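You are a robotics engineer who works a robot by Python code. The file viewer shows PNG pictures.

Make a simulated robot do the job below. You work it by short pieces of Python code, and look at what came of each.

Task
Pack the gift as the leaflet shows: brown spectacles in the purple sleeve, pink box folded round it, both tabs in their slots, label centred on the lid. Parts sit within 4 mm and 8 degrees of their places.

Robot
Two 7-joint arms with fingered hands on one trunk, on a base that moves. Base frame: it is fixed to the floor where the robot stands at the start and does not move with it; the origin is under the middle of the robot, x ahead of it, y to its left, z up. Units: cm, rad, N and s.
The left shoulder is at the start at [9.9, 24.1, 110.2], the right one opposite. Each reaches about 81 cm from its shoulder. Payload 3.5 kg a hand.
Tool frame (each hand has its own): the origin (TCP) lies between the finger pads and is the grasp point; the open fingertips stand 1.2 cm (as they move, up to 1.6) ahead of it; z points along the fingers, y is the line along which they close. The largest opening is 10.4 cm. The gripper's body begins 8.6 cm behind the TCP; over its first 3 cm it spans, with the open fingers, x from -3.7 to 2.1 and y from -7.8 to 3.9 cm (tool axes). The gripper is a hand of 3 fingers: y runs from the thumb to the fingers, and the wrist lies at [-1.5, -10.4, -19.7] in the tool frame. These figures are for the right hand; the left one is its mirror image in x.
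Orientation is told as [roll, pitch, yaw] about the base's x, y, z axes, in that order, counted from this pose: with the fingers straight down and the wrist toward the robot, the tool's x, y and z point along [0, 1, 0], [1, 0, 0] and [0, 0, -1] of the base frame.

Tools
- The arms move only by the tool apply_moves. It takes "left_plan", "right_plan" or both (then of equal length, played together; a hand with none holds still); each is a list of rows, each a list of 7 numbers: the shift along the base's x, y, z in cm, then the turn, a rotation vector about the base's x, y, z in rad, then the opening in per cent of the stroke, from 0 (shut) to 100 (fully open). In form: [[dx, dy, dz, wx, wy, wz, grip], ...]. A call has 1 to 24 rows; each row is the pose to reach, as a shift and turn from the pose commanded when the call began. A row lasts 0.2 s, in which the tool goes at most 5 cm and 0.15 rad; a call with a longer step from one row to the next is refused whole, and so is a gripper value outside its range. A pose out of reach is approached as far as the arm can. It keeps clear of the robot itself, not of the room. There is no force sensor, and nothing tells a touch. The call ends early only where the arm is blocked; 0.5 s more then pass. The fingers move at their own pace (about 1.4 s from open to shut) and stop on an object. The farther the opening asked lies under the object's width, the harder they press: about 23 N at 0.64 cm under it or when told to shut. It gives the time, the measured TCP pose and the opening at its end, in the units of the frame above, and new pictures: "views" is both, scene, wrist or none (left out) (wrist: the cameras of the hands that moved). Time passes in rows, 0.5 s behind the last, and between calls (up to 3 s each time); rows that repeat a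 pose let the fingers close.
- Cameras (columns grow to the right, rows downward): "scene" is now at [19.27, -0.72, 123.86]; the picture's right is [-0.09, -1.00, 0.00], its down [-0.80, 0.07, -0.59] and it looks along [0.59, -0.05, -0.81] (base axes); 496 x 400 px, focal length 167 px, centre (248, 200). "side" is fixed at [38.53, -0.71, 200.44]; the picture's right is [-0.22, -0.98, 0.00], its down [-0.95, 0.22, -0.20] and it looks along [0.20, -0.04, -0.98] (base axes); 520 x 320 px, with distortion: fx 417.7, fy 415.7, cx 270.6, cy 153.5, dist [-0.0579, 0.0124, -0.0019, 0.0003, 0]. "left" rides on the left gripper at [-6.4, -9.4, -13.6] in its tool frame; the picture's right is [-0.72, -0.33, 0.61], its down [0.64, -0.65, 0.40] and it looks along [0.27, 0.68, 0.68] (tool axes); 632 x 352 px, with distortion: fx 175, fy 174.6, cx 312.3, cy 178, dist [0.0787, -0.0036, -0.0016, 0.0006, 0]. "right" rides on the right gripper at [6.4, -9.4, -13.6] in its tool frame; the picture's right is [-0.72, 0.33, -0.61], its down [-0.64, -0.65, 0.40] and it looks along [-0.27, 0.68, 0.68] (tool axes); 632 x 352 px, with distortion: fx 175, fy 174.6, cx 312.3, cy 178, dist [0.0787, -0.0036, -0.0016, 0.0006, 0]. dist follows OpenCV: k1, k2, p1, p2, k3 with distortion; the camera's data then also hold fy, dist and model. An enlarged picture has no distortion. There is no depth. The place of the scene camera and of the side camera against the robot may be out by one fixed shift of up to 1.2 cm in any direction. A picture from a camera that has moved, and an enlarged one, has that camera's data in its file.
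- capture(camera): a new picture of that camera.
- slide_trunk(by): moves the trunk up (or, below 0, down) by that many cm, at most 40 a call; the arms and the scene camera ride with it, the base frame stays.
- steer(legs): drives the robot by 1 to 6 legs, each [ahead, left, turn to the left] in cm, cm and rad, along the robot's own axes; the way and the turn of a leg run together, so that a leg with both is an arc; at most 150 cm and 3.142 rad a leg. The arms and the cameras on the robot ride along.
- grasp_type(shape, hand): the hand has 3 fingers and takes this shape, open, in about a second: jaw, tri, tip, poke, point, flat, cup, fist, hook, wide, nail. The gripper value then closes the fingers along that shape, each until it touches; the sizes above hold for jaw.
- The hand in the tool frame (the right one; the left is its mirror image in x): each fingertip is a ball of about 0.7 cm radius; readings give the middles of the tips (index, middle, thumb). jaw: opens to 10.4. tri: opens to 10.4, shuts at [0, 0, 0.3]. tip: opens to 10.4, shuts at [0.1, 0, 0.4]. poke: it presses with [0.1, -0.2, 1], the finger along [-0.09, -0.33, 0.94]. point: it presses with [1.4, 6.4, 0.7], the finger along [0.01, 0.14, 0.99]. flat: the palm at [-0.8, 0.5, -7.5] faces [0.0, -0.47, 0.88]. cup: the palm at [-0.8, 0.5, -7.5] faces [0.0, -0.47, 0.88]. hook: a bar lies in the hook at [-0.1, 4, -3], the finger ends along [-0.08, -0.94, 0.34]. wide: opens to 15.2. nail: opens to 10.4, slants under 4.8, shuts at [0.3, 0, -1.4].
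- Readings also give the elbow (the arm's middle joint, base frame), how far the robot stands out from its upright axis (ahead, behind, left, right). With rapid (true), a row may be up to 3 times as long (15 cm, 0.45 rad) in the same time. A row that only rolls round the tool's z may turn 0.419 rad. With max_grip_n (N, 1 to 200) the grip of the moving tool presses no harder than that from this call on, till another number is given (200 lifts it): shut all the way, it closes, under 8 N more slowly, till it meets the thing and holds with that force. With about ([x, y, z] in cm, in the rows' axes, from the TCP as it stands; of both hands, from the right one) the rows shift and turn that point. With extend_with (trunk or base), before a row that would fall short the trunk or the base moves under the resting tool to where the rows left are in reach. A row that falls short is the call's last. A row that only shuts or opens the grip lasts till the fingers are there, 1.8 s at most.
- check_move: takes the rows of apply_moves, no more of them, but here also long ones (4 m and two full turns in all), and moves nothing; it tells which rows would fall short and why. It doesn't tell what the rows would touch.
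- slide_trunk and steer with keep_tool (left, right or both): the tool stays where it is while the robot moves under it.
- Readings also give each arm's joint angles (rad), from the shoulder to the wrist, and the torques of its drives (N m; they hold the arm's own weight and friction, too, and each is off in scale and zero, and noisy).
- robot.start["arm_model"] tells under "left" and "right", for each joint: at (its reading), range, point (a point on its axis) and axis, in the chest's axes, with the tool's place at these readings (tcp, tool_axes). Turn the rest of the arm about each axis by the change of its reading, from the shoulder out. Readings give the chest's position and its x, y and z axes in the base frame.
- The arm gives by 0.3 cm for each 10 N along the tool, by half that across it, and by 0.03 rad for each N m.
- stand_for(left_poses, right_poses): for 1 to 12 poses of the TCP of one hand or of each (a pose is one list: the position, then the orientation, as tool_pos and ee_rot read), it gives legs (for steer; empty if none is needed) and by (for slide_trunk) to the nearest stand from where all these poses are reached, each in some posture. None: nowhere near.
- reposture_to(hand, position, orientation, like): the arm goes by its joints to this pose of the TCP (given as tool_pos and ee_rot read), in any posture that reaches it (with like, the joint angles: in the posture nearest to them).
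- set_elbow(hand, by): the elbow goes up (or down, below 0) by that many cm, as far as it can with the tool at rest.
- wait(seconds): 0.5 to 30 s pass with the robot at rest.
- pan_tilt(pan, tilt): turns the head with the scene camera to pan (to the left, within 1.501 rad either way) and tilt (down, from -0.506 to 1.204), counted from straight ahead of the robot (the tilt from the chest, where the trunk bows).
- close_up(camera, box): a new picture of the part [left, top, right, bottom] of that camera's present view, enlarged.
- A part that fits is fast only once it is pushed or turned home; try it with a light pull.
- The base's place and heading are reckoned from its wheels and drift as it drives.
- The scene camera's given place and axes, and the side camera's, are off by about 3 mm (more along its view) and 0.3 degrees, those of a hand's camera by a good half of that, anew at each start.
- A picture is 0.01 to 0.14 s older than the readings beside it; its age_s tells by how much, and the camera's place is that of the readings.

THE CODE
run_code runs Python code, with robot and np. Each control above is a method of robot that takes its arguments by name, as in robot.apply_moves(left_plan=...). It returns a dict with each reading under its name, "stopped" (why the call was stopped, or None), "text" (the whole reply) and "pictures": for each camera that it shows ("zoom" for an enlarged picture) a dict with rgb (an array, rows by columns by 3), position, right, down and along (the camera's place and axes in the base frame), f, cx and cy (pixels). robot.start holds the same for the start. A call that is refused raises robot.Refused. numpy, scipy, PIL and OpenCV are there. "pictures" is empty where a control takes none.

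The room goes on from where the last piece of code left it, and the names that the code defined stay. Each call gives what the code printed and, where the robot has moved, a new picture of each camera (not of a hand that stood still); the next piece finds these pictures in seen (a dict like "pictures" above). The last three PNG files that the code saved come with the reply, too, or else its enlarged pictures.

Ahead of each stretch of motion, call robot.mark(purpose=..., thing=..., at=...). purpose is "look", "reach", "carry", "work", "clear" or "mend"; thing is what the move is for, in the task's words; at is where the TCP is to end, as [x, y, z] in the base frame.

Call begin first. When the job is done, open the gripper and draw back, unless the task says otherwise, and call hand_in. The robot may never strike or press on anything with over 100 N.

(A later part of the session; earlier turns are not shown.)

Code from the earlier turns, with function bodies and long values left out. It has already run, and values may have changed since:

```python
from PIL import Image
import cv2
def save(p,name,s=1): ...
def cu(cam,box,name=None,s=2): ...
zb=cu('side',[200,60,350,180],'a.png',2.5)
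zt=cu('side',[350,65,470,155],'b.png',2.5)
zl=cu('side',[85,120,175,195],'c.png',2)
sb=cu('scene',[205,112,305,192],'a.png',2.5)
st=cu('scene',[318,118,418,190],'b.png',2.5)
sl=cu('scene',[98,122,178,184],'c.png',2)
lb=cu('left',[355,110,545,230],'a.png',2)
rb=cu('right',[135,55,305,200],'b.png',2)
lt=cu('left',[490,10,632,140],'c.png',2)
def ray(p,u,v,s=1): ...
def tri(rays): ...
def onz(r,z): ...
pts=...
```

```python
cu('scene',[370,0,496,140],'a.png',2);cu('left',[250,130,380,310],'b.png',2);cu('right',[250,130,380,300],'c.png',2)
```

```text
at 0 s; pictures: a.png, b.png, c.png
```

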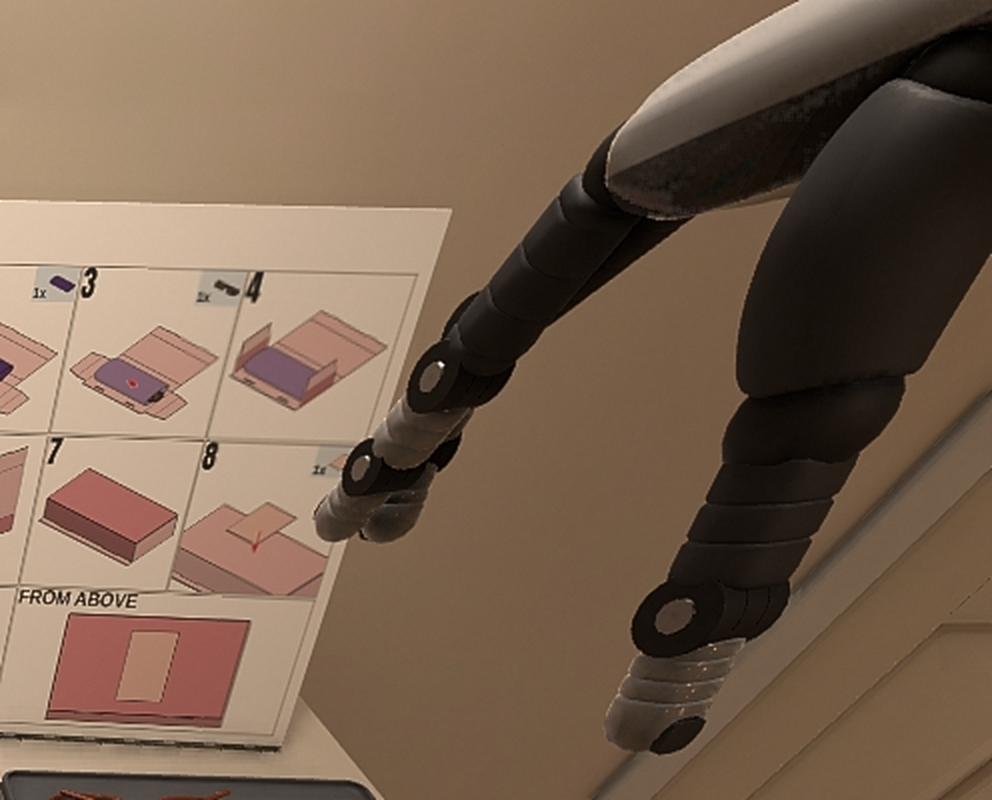

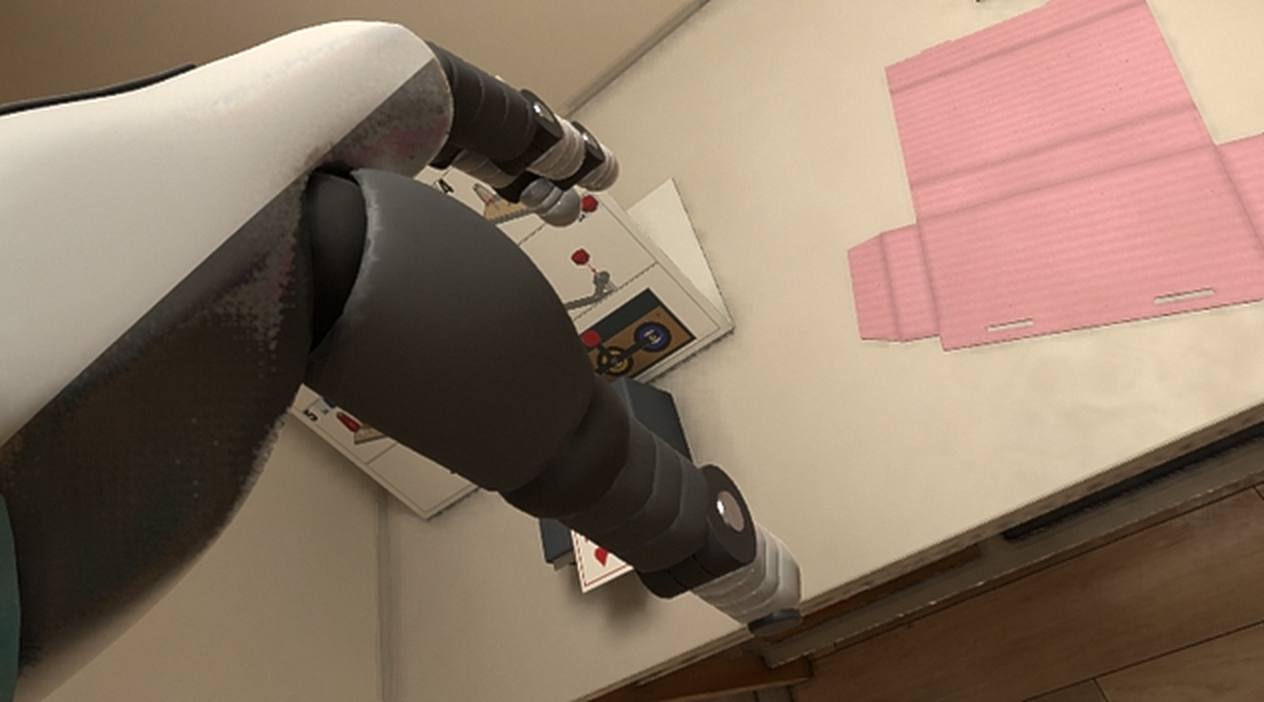

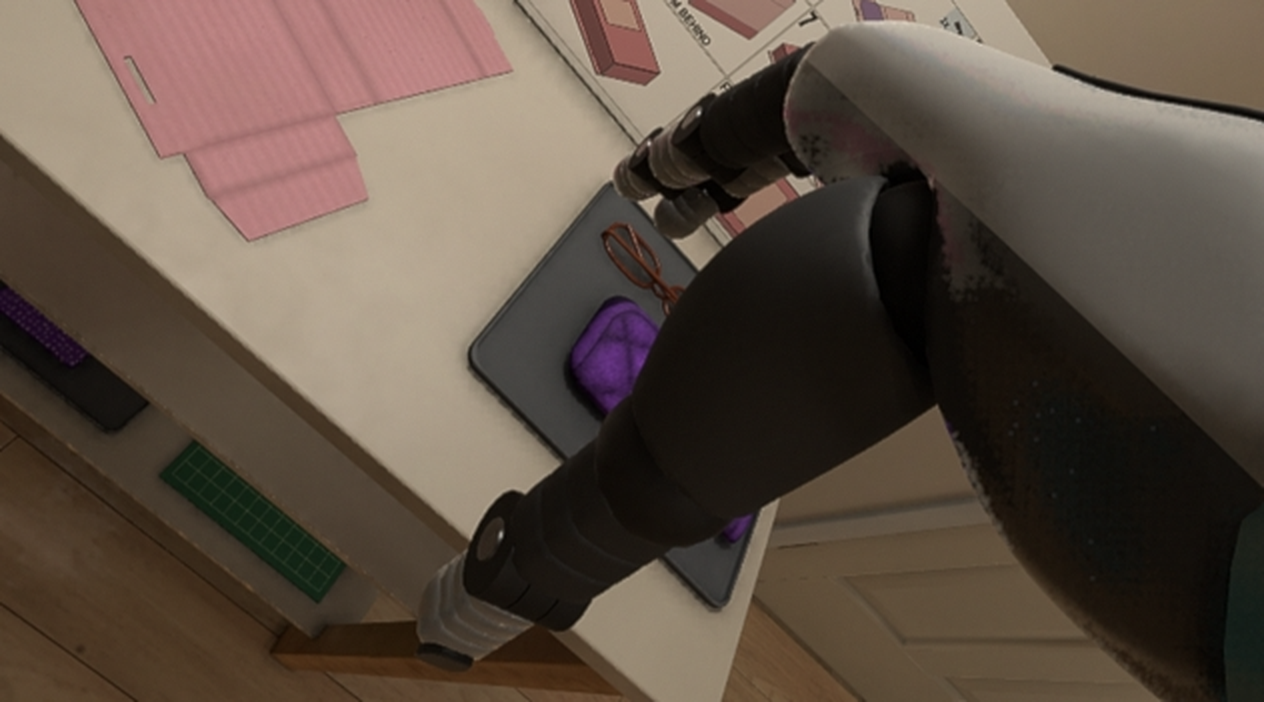

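```python
from scipy.optimize import least_squares
from scipy.spatial.transform import Rotation as Rot
def proj(p,X,s=1):
    X=np.atleast_2d(X)-np.array(p['position'])
    z=X@np.array(p['along']);x=X@np.array(p['right'])/z;y=X@np.array(p['down'])/z
    if p.get('dist') is not None:
        k1,k2,p1,p2,k3=p['dist'];r2=x*x+y*y;g=1+k1*r2+k2*r2*r2+k3*r2**3
        x,y=x*g+2*p1*x*y+p2*(r2+2*x*x),y*g+p1*(r2+2*y*y)+2*p2*x*y
    return np.c_[x*p['f']+p['cx'],y*p.get('fy',p['f'])+p['cy']]*s
def adj(p,c):
    # c: shift(3, base axes), rotvec in camera axes(3)
    q=dict(p);M=np.array([p['right'],p['down'],p['along']]).T@Rot.from_rotvec(c[3:6]).as_matrix()
    q['right'],q['down'],q['along']=M.T;q['position']=np.array(p['position'])+c[:3];return q
cams=[zb,sb,lb,rb];sc=[2.5,2.5,2,2]
names=list(pts)
def res(x):
    sh=x[:3];C=x[3:27].reshape(4,6);z0=x[27];P=x[28:].reshape(-1,2);r=[]
    for i in range(4):
        c=C[i].copy()
        if i<2:c[:3]+=sh
        q=adj(cams[i],c)
        r+=list(((proj(q,np.c_[P,np.full(len(P),z0)],sc[i])-np.array([pts[n][i] for n in names]))/1.5).ravel())
        k=1 if i<2 else .6
        r+=list(C[i,:3]/(.2*k))+list(C[i,3:]/(.0035*k))
    r+=list(sh/.7)
    return np.array(r)
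P0=np.array([onz(ray(lb,*pts[n][2],2),85)[:2] for n in names])
o=least_squares(res,np.r_[np.zeros(27),85,P0.ravel()])
print(o.cost,o.x[:3],o.x[27]);print(o.x[3:27].reshape(4,6)*[1,1,1,57,57,57]);print(dict(zip(names,o.x[28:].reshape(-1,2))))
CC=o.x[3:27].reshape(4,6).copy();CC[:2,:3]+=o.x[:3];ZB=o.x[27]
cal={'side':CC[0],'scene':CC[1]}
A=lambda p,n:adj(p,cal[n])
# label
for a,b in [((407,320),(301,286)),((567,303),(496,288)),((577,522),(376,471)),((415,541),(165,466))]:
    print('label',tri([ray(A(zl,'side'),*a,2),ray(A(sl,'scene'),*b,2)]))
for a,b in [((297,119),(303,136)),((668,80),(722,142)),((680,408),(575,388)),((306,445),(106,381)),((744,443),(708,603)),((655,438),(530,416)),((334,474),(127,412))]:
    print('disp',tri([ray(A(zl,'side'),*a,2),ray(A(sl,'scene'),*b,2)]))
for n,a,b in [('tipL',(316,213),(189,307)),('tipR',(650,187),(552,308)),('hingeR',(686,255),(602,364)),('hingeL',(292,283),(170,358)),('bridge',(483,270),(372,374)),('bend',(570,243),(474,340)),('sleeveX1',(686,470),(676,486)),('sleeveX2',(862,470),(897,508)),('sleeveX0',(500,465),(455,468)),('dot',(594,546),(581,538)),('mouthNear',(980,572),(1060,622)),('mouthFar',(943,327),(950,425))]:
    print(n,tri([ray(A(zt,'side'),*a,2.5),ray(A(st,'scene'),*b,2.5)]))
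S0=robot.start['pictures']
for n,u in [('tableL',(18,187)),('tableR',(431,192)),('leafBL',(272,127)),('leafBR',(371,132)),('leaf2BR',(188,146)),('leaf2BL',(78,144))]:
    print(n,onz(ray(A(S0['scene'],'scene'),*u),ZB-.2))
```

```text
11.563516812643138 [-1.04  0.17  0.79] 85.14038438227273
[[-0.02  0.03  0.01 -0.05 -0.03  0.13]
 [-0.07 -0.02  0.06  0.19  0.06  0.18]
 [-0.07  0.03 -0.06 -0.09  0.01  0.05]
 [ 0.1  -0.04  0.03  0.07  0.06 -0.05]]
{'farL': array([86.8 , -7.58]), 'farR': array([ 78.32, -24.84]), 'nearL': array([62.97,  4.06]), 'nearR': array([ 54.52, -13.33]), 'RflapFar': array([ 60.55, -22.84]), 'RflapNear': array([ 53.67, -19.46]), 'LflapFar': array([74.23,  5.21]), 'inL': array([72.37, -0.51]), 'inR': array([ 63.89, -17.88])}
label (array([67.52, 34.95, 92.53]), [np.float64(0.022635966752556833), np.float64(0.022635966752548857)])
label (array([66.93, 29.93, 92.55]), [np.float64(0.02800700508925064), np.float64(0.02800700508923649)])
label (array([60.  , 30.77, 92.45]), [np.float64(0.03535357673024293), np.float64(0.03535357673025623)])
label (array([60.54, 35.73, 92.53]), [np.float64(0.06034257749534444), np.float64(0.060342577495350644)])
disp (array([74.83, 37.44, 92.39]), [np.float64(0.018111347815806325), np.float64(0.018111347815826538)])
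disp (array([73.42, 25.74, 92.4 ]), [np.float64(0.05147723512029515), np.float64(0.05147723512031384)])
disp (array([62.87, 27.04, 92.34]), [np.float64(0.06117109081086565), np.float64(0.06117109081086163)])
disp (array([64.35, 38.71, 92.27]), [np.float64(0.04469834900101505), np.float64(0.04469834900101038)])
disp (array([62.89, 26.98, 85.18]), [np.float64(0.050545479363778026), np.float64(0.05054547936378751)])
disp (array([62.15, 28.02, 92.13]), [np.float64(0.06063706102232218), np.float64(0.06063706102233281)])
disp (array([63.32, 38.01, 92.06]), [np.float64(0.10105918582151677), np.float64(0.1010591858215345)])
tipL (array([ 72.91, -39.15,  86.25]), [np.float64(0.0019663509604261466), np.float64(0.0019663509604140096)])
tipR (array([ 71.2 , -50.02,  86.64]), [np.float64(0.03677698506855311), np.float64(0.03677698506856904)])
hingeR (array([ 68.78, -50.63,  86.26]), [np.float64(0.07143447319314837), np.float64(0.07143447319313888)])
hingeL (array([ 70.82, -37.82,  85.92]), [np.float64(0.004252686034116902), np.float64(0.004252686034114337)])
bridge (array([ 69.99, -44.23,  85.49]), [np.float64(0.05693312383759469), np.float64(0.056933123837588015)])
bend (array([ 69.94, -46.91,  86.56]), [np.float64(0.037907979311216575), np.float64(0.03790797931122191)])
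sleeveX1 (array([ 61.36, -47.92,  87.67]), [np.float64(0.02105942700746107), np.float64(0.021059427007463955)])
sleeveX2 (array([ 60.05, -53.58,  87.55]), [np.float64(0.06472658915351025), np.float64(0.06472658915352052)])
sleeveX0 (array([ 62.85, -42.2 ,  87.57]), [np.float64(0.04426272963019964), np.float64(0.04426272963019229)])
dot (array([ 59.62, -44.33,  87.54]), [np.float64(0.03937962622889554), np.float64(0.03937962622888214)])
mouthNear (array([ 56.18, -56.67,  86.53]), [np.float64(0.0381142673013891), np.float64(0.038114267301388415)])
mouthFar (array([ 64.14, -57.99,  87.01]), [np.float64(0.19895182938282568), np.float64(0.19895182938281503)])
tableL [59.11 68.08 84.94]
tableR [ 45.01 -59.2   84.94]
leafBL [ 85.47 -17.33  84.94]
leafBR [ 77.71 -58.06  84.94]
leaf2BR [75.29 17.44 84.94]
leaf2BL [80.69 60.57 84.94]
at 0 s; pictures: none, as the robot has not moved
```

```python
from PIL import ImageDraw
PB=dict(zip(names,o.x[28:].reshape(-1,2)))
ang=np.arctan2(*((PB['farL']+PB['farR']-PB['nearL']-PB['nearR'])[::-1]));print(np.degrees(ang))
O0=(PB['inL']+PB['inR'])/2
def frame(O,a): return np.r_[O[:2],0],np.array([np.cos(a),np.sin(a),0]),np.array([-np.sin(a),np.cos(a),0])
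def ortho(p,O,a,z,ur,vr,k=30,name=None,grid=1):
    O,U,V=frame(O,a)
    us=np.arange(ur[1],ur[0],-1/k)-.5/k;vs=np.arange(vr[1],vr[0],-1/k)-.5/k
    X=O+us[:,None,None]*U+vs[None,:,None]*V+[0,0,z]
    uv=proj(p,X.reshape(-1,3)).reshape(len(us),len(vs),2).astype(np.float32)-.5
    im=cv2.remap(np.asarray(p['rgb']).astype(np.uint8),uv[...,0],uv[...,1],cv2.INTER_CUBIC)
    I=Image.fromarray(im).convert('RGBA')
    if grid:
        L=Image.new('RGBA',I.size,(0,0,0,0));d=ImageDraw.Draw(L)
        for u in np.arange(np.ceil(ur[0]),ur[1],grid):
            y=(ur[1]-u)*k;d.line([(0,y),(I.width,y)],fill=(0,255,255,110 if u%5==0 else 45));d.text((2,y-10),'%g'%u,fill=(0,0,255,255))
        for v in np.arange(np.ceil(vr[0]),vr[1],grid):
            x=(vr[1]-v)*k;d.line([(x,0),(x,I.height)],fill=(0,255,255,110 if v%5==0 else 45));d.text((x+2,2),'%g'%v,fill=(0,0,255,255))
        I=Image.alpha_composite(I,L)
    I=I.convert('RGB')
    if name:I.save(name)
    return I
ortho(adj(lb,CC[2]),O0,ang,ZB,(-12,18),(-18,18),36,'a.png')
ortho(A(zt,'side'),[64,-47],np.radians(-13),86.4,(-10,13),(-14,14),40,'b.png')
# leaflet plane
zlf=cu('scene',[270,28,410,136]);zl2=cu('side',[280,0,450,75])
for n,a,b in [('BL',(49,498),(4,713)),('BR',(904,467),(719,748)),('5',(73,157),(56,347)),('FA',(503,315),(393,547)),('8',(761,131),(623,363))]:
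    print(n,tri([ray(A(zl2,'side'),*a,2),ray(A(zlf,'scene'),*b,2)]))
```

```text
-25.925494462947402
BL (array([ 85.73, -16.76,  85.21]), [np.float64(0.056010360312196035), np.float64(0.05601036031220111)])
BR (array([ 77.88, -58.29,  85.21]), [np.float64(0.08817259640605717), np.float64(0.08817259640605057)])
5 (array([ 94.28, -19.3 , 101.29]), [np.float64(0.025131491886045666), np.float64(0.025131491886065085)])
FA (array([ 86.32, -38.27,  93.63]), [np.float64(0.020982731926861658), np.float64(0.020982731926863993)])
8 (array([ 88.72, -48.86, 101.38]), [np.float64(0.06117715136368134), np.float64(0.061177151363726125)])
at 0 s; pictures: a.png, b.png
```

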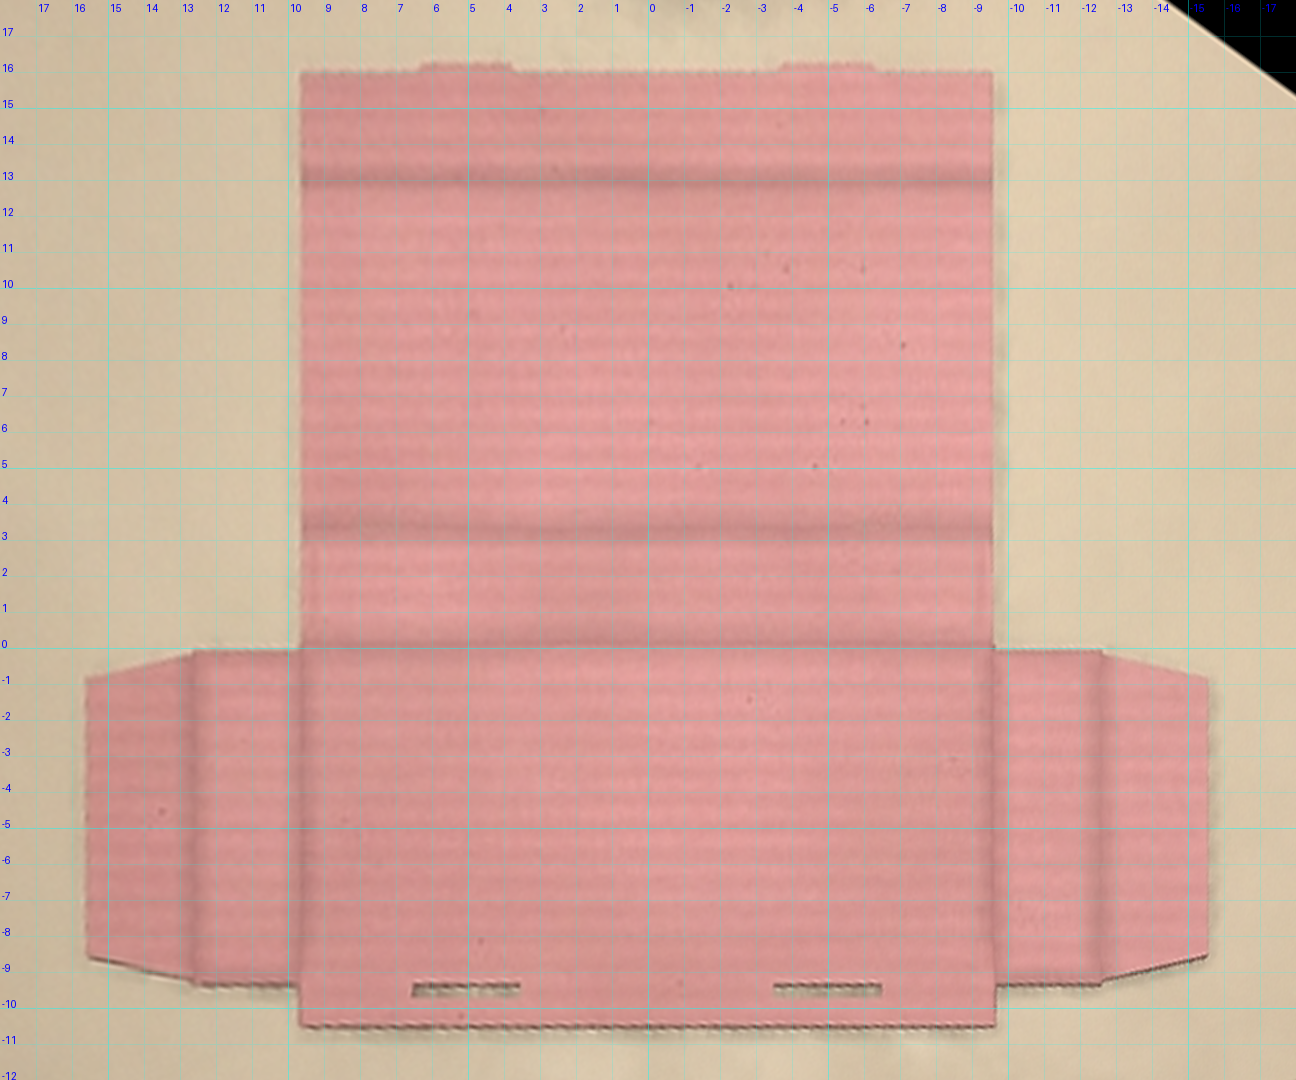

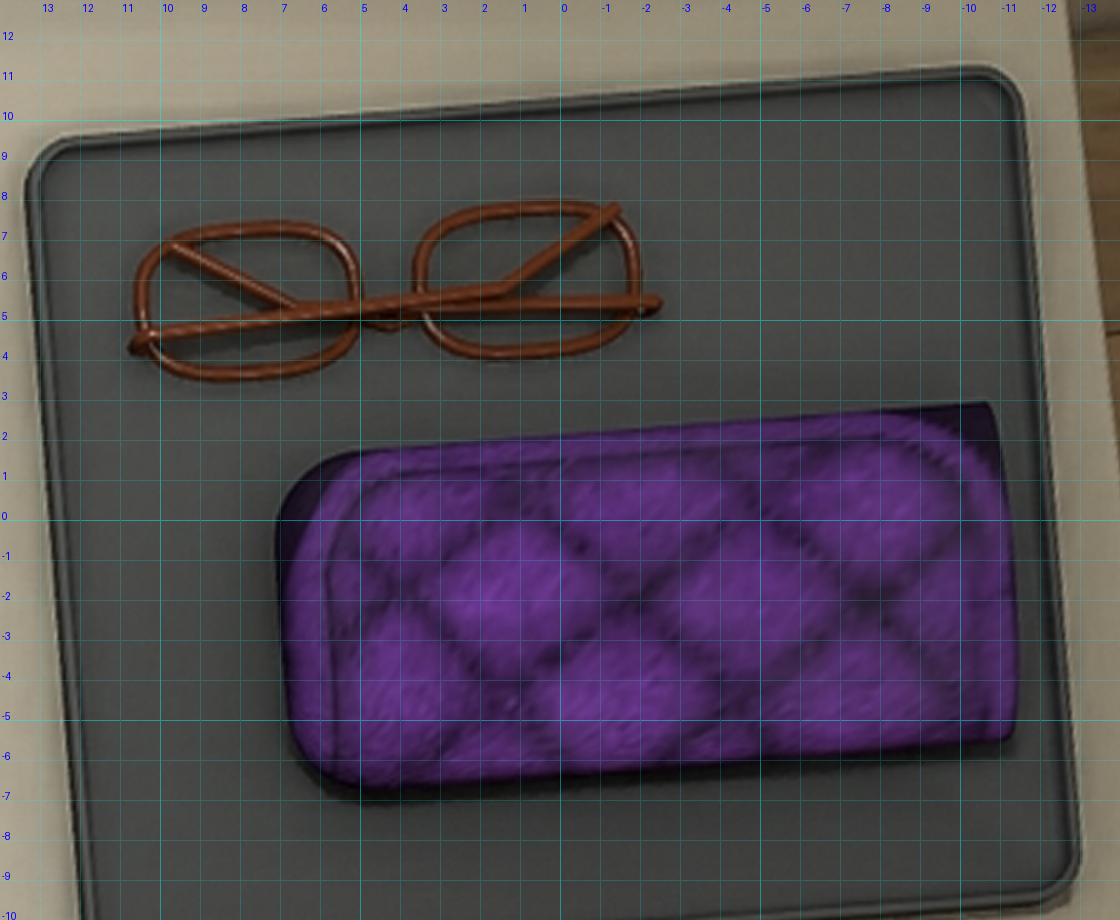

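```python
LP=np.array([[85.73,-16.76,85.21],[77.88,-58.29,85.21],[94.28,-19.3,101.29],[86.32,-38.27,93.63],[88.72,-48.86,101.38]])
c=LP.mean(0);n=np.linalg.svd(LP-c)[2][2];ex=LP[1]-LP[0];ex/=np.linalg.norm(ex);ey=np.cross(n,ex);ey*=np.sign(ey[2]);print(n,ex,ey)
def leaf(p,xr,yr,k,name=None):
    xs=np.arange(xr[0],xr[1],1/k);ys=np.arange(yr[1],yr[0],-1/k)
    X=LP[0]+xs[None,:,None]*ex+ys[:,None,None]*ey
    uv=proj(p,X.reshape(-1,3)).reshape(len(ys),len(xs),2).astype(np.float32)-.5
    im=cv2.remap(np.asarray(p['rgb']).astype(np.uint8),uv[...,0],uv[...,1],cv2.INTER_CUBIC)
    if name:Image.fromarray(im).save(name)
    return im
q=cu('scene',[296,44,378,110]);leaf(A(q,'scene'),(10,32),(17,29),60,'a.png')
q=cu('side',[310,0,400,55]);leaf(A(q,'side'),(10,32),(17,29),60,'b.png')
q=cu('scene',[272,68,392,134]);leaf(A(q,'scene'),(0,43),(0,19),32,'c.png');
```

```text
[-0.86  0.16  0.48] [-0.19 -0.98  0.  ] [ 0.47 -0.09  0.88]
at 0 s; pictures: a.png, b.png, c.png
```

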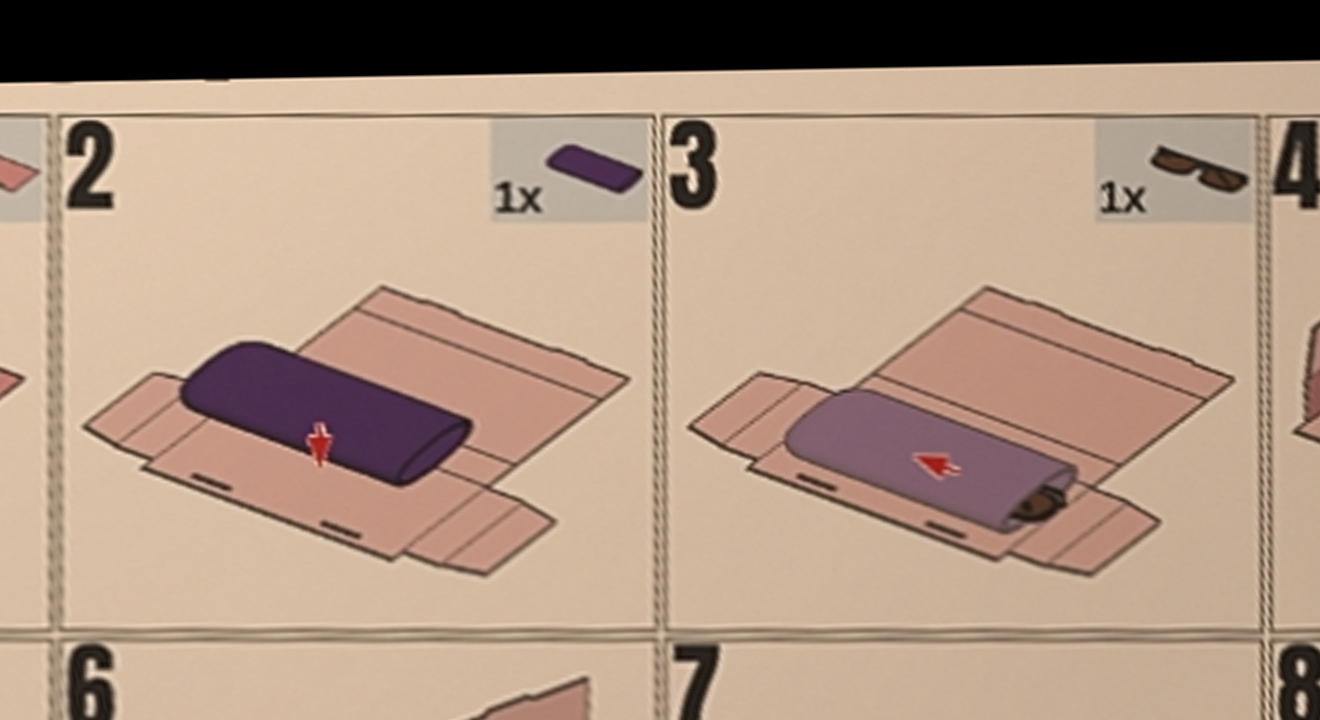

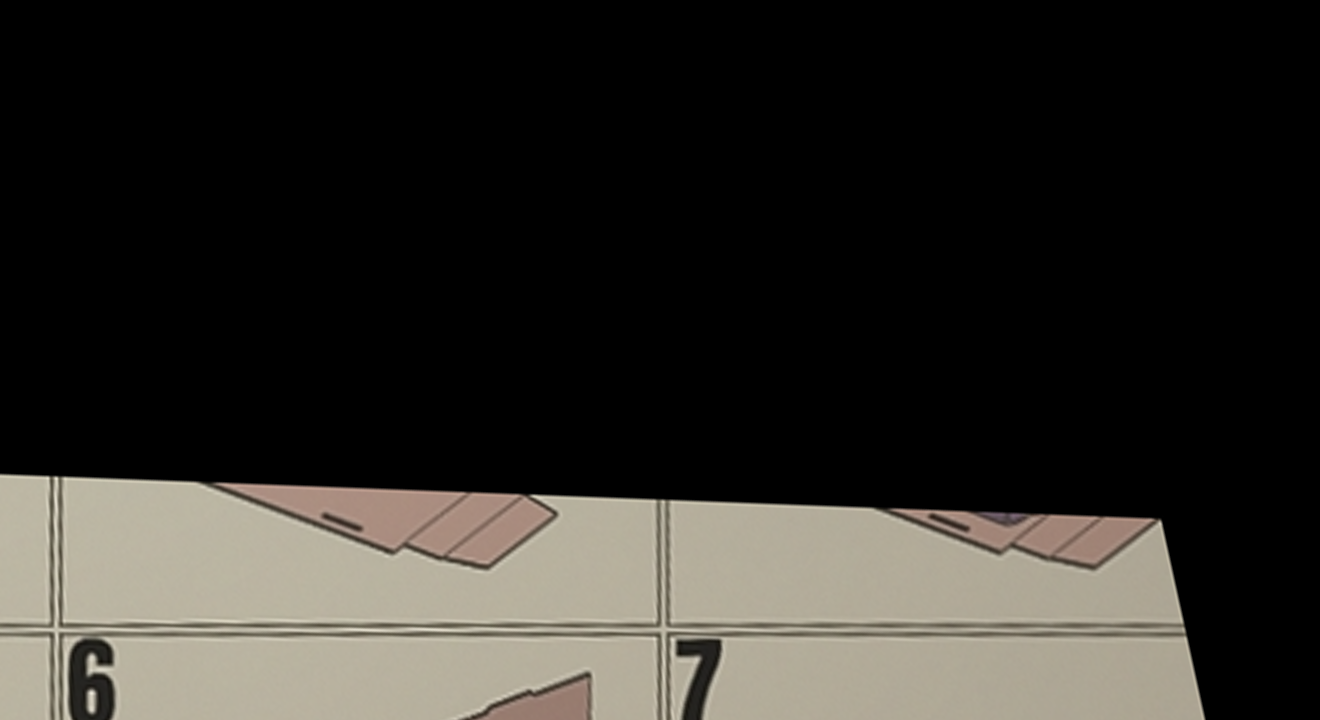

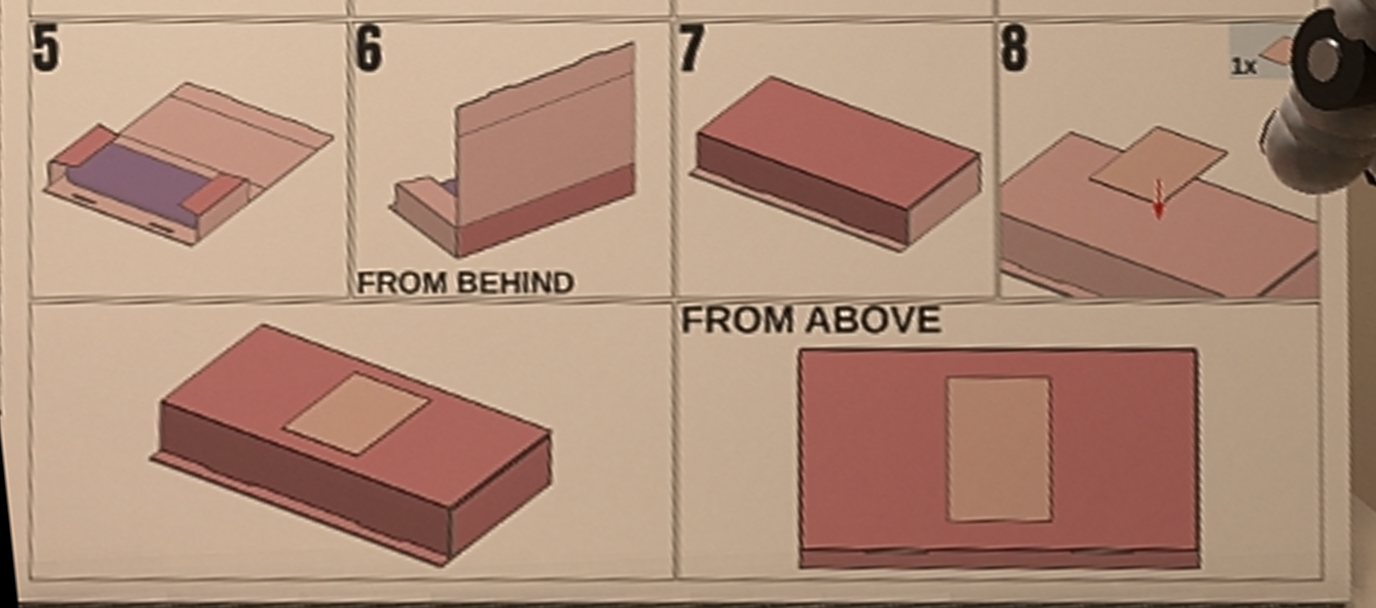

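```python
AM=robot.start['arm_model']
R0=np.array([[0,1,0],[1,0,0],[0,0,-1.]]).T
def Rof(rpy): return Rot.from_euler('xyz',rpy).as_matrix()@R0
def rpyof(R): return Rot.from_matrix(R@R0.T).as_euler('xyz')
def rv(v): return Rot.from_rotvec(v).as_matrix()
def fk(h,q,full=False):
    m=AM[h];R=np.eye(3);t=np.zeros(3);P=[];Ax=[]
    for i in range(7):
        a=np.array(m['axis'][i]);a=a/np.linalg.norm(a);p=np.array(m['point'][i])
        P.append(R@p+t);Ax.append(R@a)
        Ri=cv2.Rodrigues(a*(q[i]-m['at'][i]))[0];t=R@(p-Ri@p)+t;R=R@Ri
    x=R@np.array(m['tcp'])+t;Rt=R@np.array(m['tool_axes']).T
    return (x,Rt,np.array(P),np.array(Ax)) if full else (x,Rt)
def chest(st): return np.array(st['chest position']),np.array(st['chest axes']).T
def ik(h,p,R,C,q0,it=120,qn=None):
    cp,cR=C;p=cR.T@(np.array(p)-cp);R=cR.T@R;q=np.array(q0,float);lo,hi=np.array(AM[h]['range']).T
    for k in range(it):
        x,Rt,P,Ax=fk(h,q,True)
        e=np.r_[(p-x)/30,cv2.Rodrigues(R@Rt.T)[0].ravel()]
        if np.linalg.norm(e)<1e-3:break
        J=np.r_[np.cross(Ax,x-P).T/30,Ax.T]
        w=np.ones(7)
        for _ in range(2):
            Jw=J*w;dq=w*(Jw.T@np.linalg.solve(Jw@Jw.T+.003*np.eye(6),e))
            w=np.where(((q<=lo+.021)&(dq<0))|((q>=hi-.021)&(dq>0)),0,w)
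        dq*=min(1,.3/max(abs(dq).max(),1e-9));q=np.clip(q+dq,lo+.02,hi-.02)
    return q,np.linalg.norm(e[:3])*30,np.linalg.norm(e[3:])
C0=chest(robot.start)
for h in ('left','right'):
    x,Rt,P,Ax=fk(h,robot.start[h+'_joint angles'],True);print(C0[1]@x+C0[0],(P@C0[1].T+C0[0]));print('in tool',(P-x)@Rt,Ax[6]@Rt)
    print(np.linalg.norm(P[3]-P[1]),np.linalg.norm(P[5]-P[3]))
OB,UB,VB=frame(O0,ang);ZT=84.95
def B(u,v,z=0): return OB+u*UB+v*VB+np.array([0,0,ZB+z])
Z=np.array([0,0,1.])
def RR(yaw,tilt=0,roll=0):
    # yaw: heading of thumb->fingers (deg); tilt>0: fingers lean forward along that heading; roll about the heading
    return rv(Z*np.radians(yaw))@rv(np.array([1,0,0])*np.radians(roll))@rv(np.array([0,-1,0])*np.radians(tilt))@R0
YB=np.degrees(ang)
def pose(p,R): return list(np.round(p,2))+list(np.round(rpyof(R),3))
rp=[pose([61.5,-48,86.3],RR(-9)),pose([70.4,-47.5,86],RR(-9)),pose(B(-4.7,0,1.3),RR(YB)),pose(B(-4.7,-16,1),RR(YB+90,25)),pose(B(-4.7,-8,4),RR(YB+90,25)),pose(B(10,-10,1),RR(YB+90,25))]
lp=[pose(B(-4.7,16,1),RR(YB-90,25)),pose(B(-4.7,8,4),RR(YB-90,25)),pose(B(10,10,1),RR(YB-90,25)),pose([61.5,33,92.5],RR(-96)),pose(B(-7,0,4),RR(YB-90))]
print(robot.stand_for(left_poses=lp,right_poses=rp)['text'])
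```

```text
[ 52.91   6.15 125.64] [[  9.98  17.32 110.17]
 [  9.98  24.02 110.17]
 [ 17.74  25.61 114.56]
 [ 35.46  26.88 126.3 ]
 [ 39.36  21.59 132.96]
 [ 42.46   7.62 145.36]
 [ 45.77   7.63 140.97]]
in tool [[ 11.24 -42.91  15.47]
 [ 17.94 -42.89  15.48]
 [ 19.52 -35.13  11.09]
 [ 20.77 -17.41  -0.65]
 [ 15.47 -13.51  -7.31]
 [  1.51 -10.44 -19.72]
 [  1.51  -7.13 -15.33]] [-0.  -0.6 -0.8]
30.294458164784213 27.981103116932722
[ 43.5  -28.03 112.61] [[  9.98 -17.38 110.17]
 [  9.98 -24.08 110.17]
 [ 14.63 -31.84 110.39]
 [ 26.98 -48.98 113.16]
 [ 30.32 -43.78 120.19]
 [ 33.04 -29.51 132.33]
 [ 36.35 -29.52 127.94]]
in tool [[ 10.63 -33.53   2.43]
 [  3.93 -33.52   2.44]
 [ -3.83 -28.86   2.22]
 [-20.96 -16.5   -0.54]
 [-15.77 -13.16  -7.57]
 [ -1.5  -10.45 -19.72]
 [ -1.5   -7.14 -15.33]] [0.  0.6 0.8]
30.299061610381937 27.989571079780113
legs: [[22.5, 0.0, 0.0], [0.0, 0.0, -0.262]]
by: -10.0
at 0 s; pictures: scene, side
```

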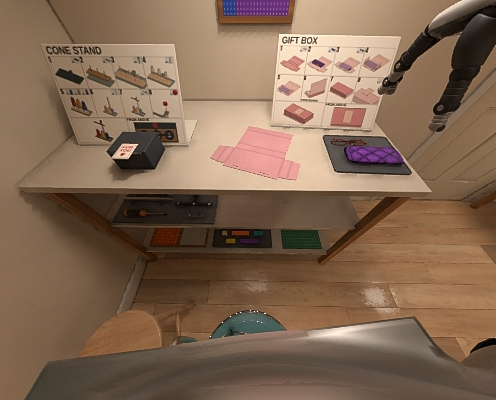

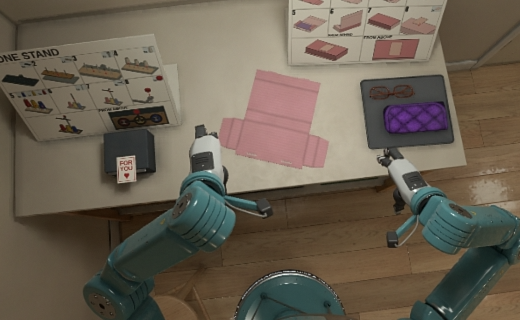

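```python
f1=cu('scene',[60,230,340,370],'a.png',2.4);f2=cu('side',[100,190,380,320],'b.png',2.4)
```

```text
at 0 s; pictures: a.png, b.png
```

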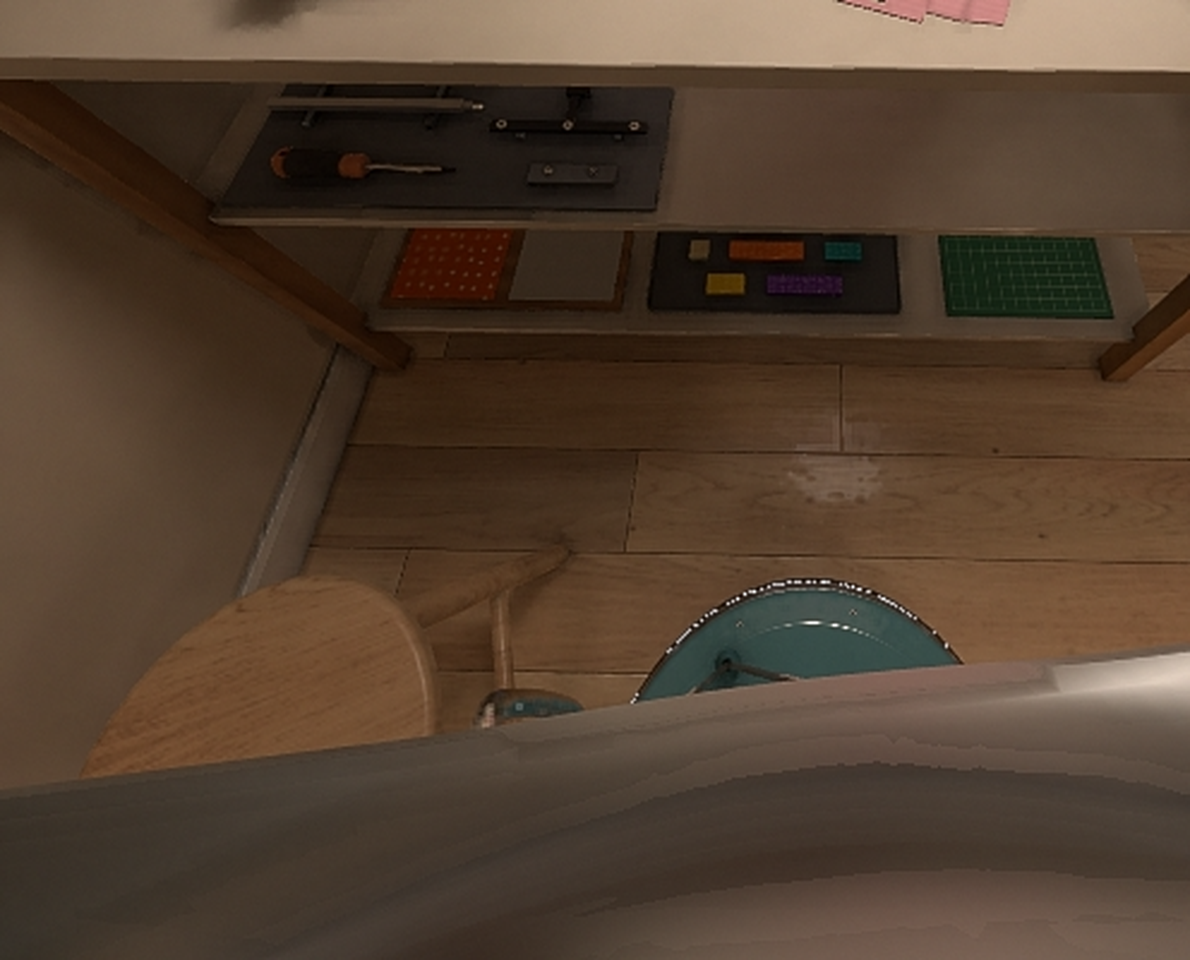

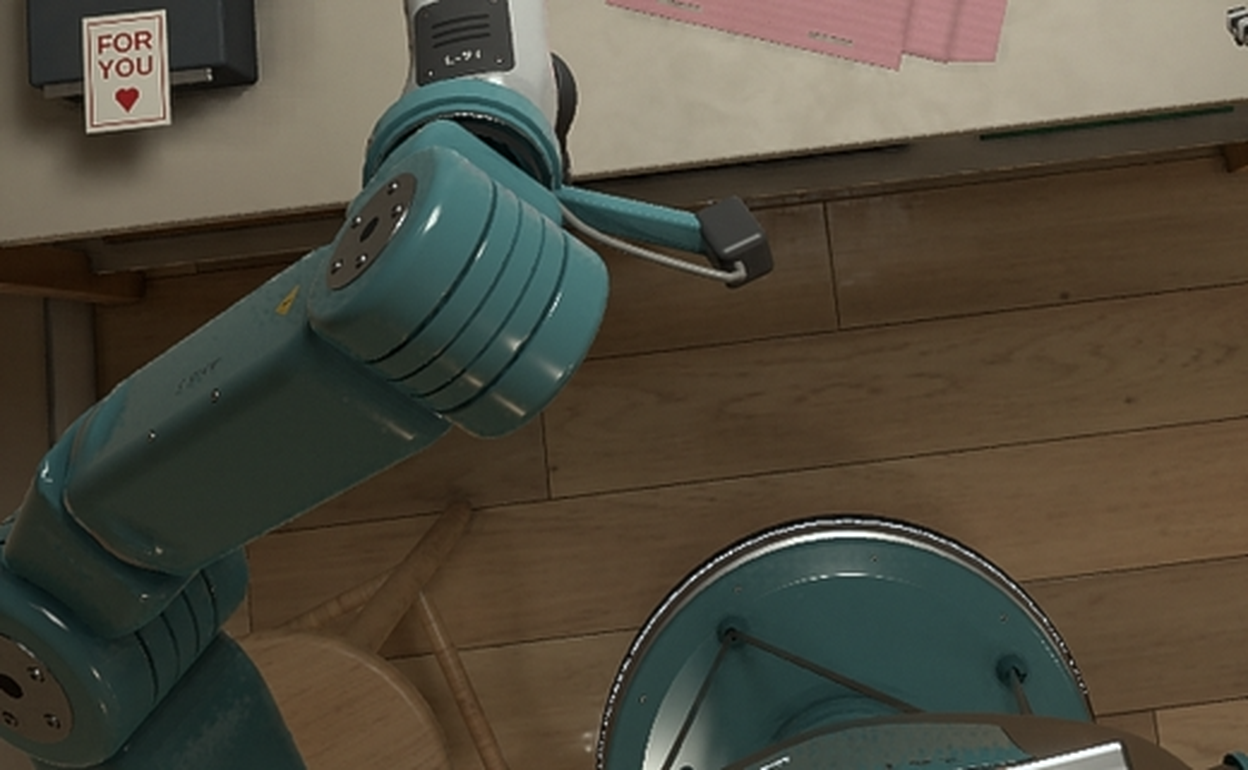

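```python
print('stool leg',onz(ray(A(f2,'side'),465,510,2.4),0),onz(ray(A(f1,'scene'),562,552,2.4),0))
print('shelf',tri([ray(A(f2,'side'),143,292,2.4),ray(A(f1,'scene'),408,360,2.4)]), onz(ray(A(f2,'side'),95,320,2.4),0))
def Cst(x,y,hd):
    Rz=rv(Z*np.radians(hd));return Rz@np.array([7.8,0,110.61])+[x,y,0],Rz@C0[1]
def margin(h,q):
    lo,hi=np.array(AM[h]['range']).T;return np.minimum(q-lo,hi-q)
rng=np.random.default_rng(0)
def best(h,p,R,C,n=6):
    b=None
    for k in range(n):
        q0=np.array([0.9,0.6,-0.5,1.5,1.0,-1.0,0.5])+rng.normal(0,.5,7)*(k>0)
        q,e1,e2=ik(h,p,R,C,q0,60)
        if e1<.2 and e2<.01:
            m=margin(h,q).min()
            if b is None or m>b[0]:b=(m,q)
    return b
KP=[('right','sleeve',[61.3,-49.5,86.9],RR(-9)),('right','spec',[70.4,-47.5,86.3],RR(-9)),('right','place',B(-4.7,-1.5,1.7),RR(YB)),('right','ins',B(-4.7,-20,1.3),RR(YB)),
('right','flap',B(-4.7,-15,2),RR(YB+90,33)),('right','flap2',B(-4.7,-7,4),RR(YB+90,20)),('right','lid',B(8,-9,2),RR(YB+90,30)),
('left','hold',B(-4.7,5,3),RR(YB-70,10)),('left','flap',B(-4.7,15,2),RR(YB-90,33)),('left','lid',B(10,9,2),RR(YB-90,30)),('left','lid2',B(0,7,10),RR(YB-90,30)),('left','label',[61.5,33,92.9],RR(-96)),('left','lab2',B(-7,0,4.3),RR(YB-90))]
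for stn in [(18,0,-15),(21,2,-20),(21,-3,-15),(15,3,-20)]:
    C=Cst(*stn);print(stn)
    for h,n,p,R in KP:
        b=best(h,p,R,C);print('  ',h,n,None if b is None else (round(b[0],2),b[1]))
```

```text
stool leg [31.19 33.52  0.  ] [31.09 33.95  0.  ]
shelf (array([61.36, 62.41,  2.27]), [np.float64(0.19057741830199829), np.float64(0.1905774183019953)]) [59.71 68.83 -0.  ]
(18, 0, -15)
   right sleeve (np.float64(0.59), array([ 1.02,  1.23, -0.76,  1.92,  1.07, -1.13,  0.52]))
   right spec (np.float64(0.89), array([ 1.37,  0.97, -1.1 ,  1.61,  1.03, -1.11,  0.52]))
   right place (np.float64(0.26), array([ 1.8 ,  0.07, -1.69,  1.91,  0.95, -1.75,  2.02]))
   right ins (np.float64(0.02), array([ 1.28,  0.69, -1.23,  2.47,  0.64, -1.99,  1.62]))
   right flap (np.float64(0.42), array([ 1.18,  1.12, -1.28,  2.09,  2.21, -0.48, -1.1 ]))
   right flap2 (np.float64(0.44), array([ 0.95,  0.59, -0.75,  2.08,  1.34, -1.12, -0.31]))
   right lid (np.float64(0.98), array([ 1.08,  0.58, -0.8 ,  1.5 ,  1.83, -0.98, -0.96]))
   left hold (np.float64(0.55), array([ 1.86,  0.91, -1.8 ,  1.97,  1.97, -0.65, -0.6 ]))
   left flap (np.float64(0.46), array([ 1.16,  0.9 , -0.98,  1.39,  2.4 , -1.4 , -1.51]))
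   left lid None
   left lid2 (np.float64(0.63), array([ 1.31,  0.67, -0.86,  1.42,  2.19, -1.38, -1.15]))
   left label (np.float64(0.53), array([ 1.24,  1.85, -1.06,  1.92,  2.34, -1.35, -1.41]))
   left lab2 (np.float64(0.53), array([ 2.13,  0.6 , -2.03,  1.89, -0.88,  0.74,  2.29]))
(21, 2, -20)
   right sleeve (np.float64(0.62), array([ 0.88,  1.08, -0.52,  1.89,  1.03, -1.26,  0.36]))
   right spec (np.float64(0.89), array([ 1.37,  0.91, -1.09,  1.59,  1.05, -1.12,  0.45]))
   right place (np.float64(0.1), array([ 1.6 ,  0.06, -1.54,  1.98,  0.79, -1.91,  1.88]))
   right ins None
   right flap (np.float64(0.42), array([ 1.27,  1.11, -1.39,  2.09, -0.82,  0.52,  1.93]))
   right flap2 (np.float64(0.42), array([ 0.91,  0.53, -0.71,  2.1 ,  1.35, -1.2 , -0.37]))
   right lid (np.float64(0.95), array([ 1.13,  0.58, -0.9 ,  1.5 ,  1.91, -0.97, -1.  ]))
   left hold (np.float64(0.36), array([ 1.06,  0.9 , -0.84,  2.15,  1.49, -1.1 , -0.31]))
   left flap (np.float64(0.87), array([ 1.54,  1.16, -1.64,  1.64, -0.38,  1.1 ,  1.41]))
   left lid (np.float64(0.43), array([ 1.22,  0.42, -0.59,  0.93,  1.89, -1.57, -1.4 ]))
   left lid2 (np.float64(0.65), array([ 1.09,  0.74, -0.61,  1.67,  2.06, -1.36, -0.98]))
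   left label (np.float64(0.4), array([ 1.16,  2.13, -1.14,  2.1 ,  2.46, -1.21, -1.53]))
   left lab2 (np.float64(0.45), array([ 1.19,  0.59, -0.87,  2.06,  1.51, -1.48, -0.4 ]))
(21, -3, -15)
   right sleeve (np.float64(0.41), array([ 0.69,  1.19, -0.4 ,  2.1 ,  0.98, -1.27,  0.57]))
   right spec (np.float64(0.7), array([ 1.33,  1.03, -1.1 ,  1.81,  0.98, -1.16,  0.66]))
   right place (np.float64(0.04), array([ 1.62, -0.02, -1.56,  1.94,  0.83, -1.97,  2.  ]))
   right ins None
   right flap (np.float64(0.27), array([ 0.52,  0.86, -0.51,  2.24,  1.63, -0.83, -0.69]))
   right flap2 (np.float64(0.31), array([ 0.92,  0.57, -0.8 ,  2.21,  1.21, -1.12, -0.17]))
   right lid (np.float64(0.83), array([ 1.13,  0.69, -1.  ,  1.69,  1.86, -0.78, -0.85]))
   left hold (np.float64(0.39), array([ 1.14,  0.96, -0.94,  2.12,  1.63, -1.06, -0.45]))
   left flap (np.float64(0.74), array([ 1.68,  1.1 , -1.82,  1.54, -0.3 ,  1.21,  1.31]))
   left lid (np.float64(0.32), array([ 1.26,  0.36, -0.57,  0.81,  1.84, -1.68, -1.48]))
   left lid2 (np.float64(0.65), array([ 1.21,  0.79, -0.79,  1.6 ,  2.21, -1.36, -1.11]))
   left label (np.float64(0.19), array([-0.5 ,  1.15,  1.11,  1.94,  2.04, -1.82, -1.2 ]))
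   left lab2 (np.float64(0.44), array([ 1.14,  0.58, -0.8 ,  2.07,  1.55, -1.55, -0.5 ]))
(15, 3, -20)
   right sleeve (np.float64(0.74), array([ 1.09,  0.91, -0.67,  1.64,  0.99, -1.26,  0.28]))
   right spec (np.float64(0.92), array([ 1.44,  0.71, -1.09,  1.25,  1.06, -1.09,  0.29]))
   right place (np.float64(0.03), array([ 0.78, -0.37, -0.74,  1.76, -0.41, -1.96,  0.69]))
   right ins (np.float64(0.08), array([ 1.14,  0.57, -1.03,  2.28,  0.53, -1.93,  1.3 ]))
   right flap (np.float64(0.67), array([ 0.81,  0.72, -0.63,  1.84,  1.84, -1.  , -0.93]))
   right flap2 (np.float64(0.68), array([ 1.06,  0.47, -0.79,  1.83,  1.45, -1.15, -0.5 ]))
   right lid (np.float64(0.78), array([ 1.23,  0.38, -0.84,  1.12,  1.9 , -1.11, -1.15]))
   left hold (np.float64(0.62), array([ 1.01,  0.71, -0.66,  1.89,  1.48, -1.29, -0.49]))
   left flap (np.float64(0.52), array([ 1.02,  0.84, -0.69,  1.31,  2.24, -1.49, -1.44]))
   left lid None
   left lid2 (np.float64(0.5), array([ 1.22,  0.59, -0.61,  1.32,  2.01, -1.51, -1.11]))
   left label (np.float64(0.51), array([ 1.23,  1.89, -1.08,  1.92,  2.35, -1.3 , -1.39]))
   left lab2 (np.float64(0.71), array([ 1.72,  0.7 , -1.51,  1.81,  1.9 , -1.07, -0.66]))
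at 0 s; pictures: none, as the robot has not moved
```

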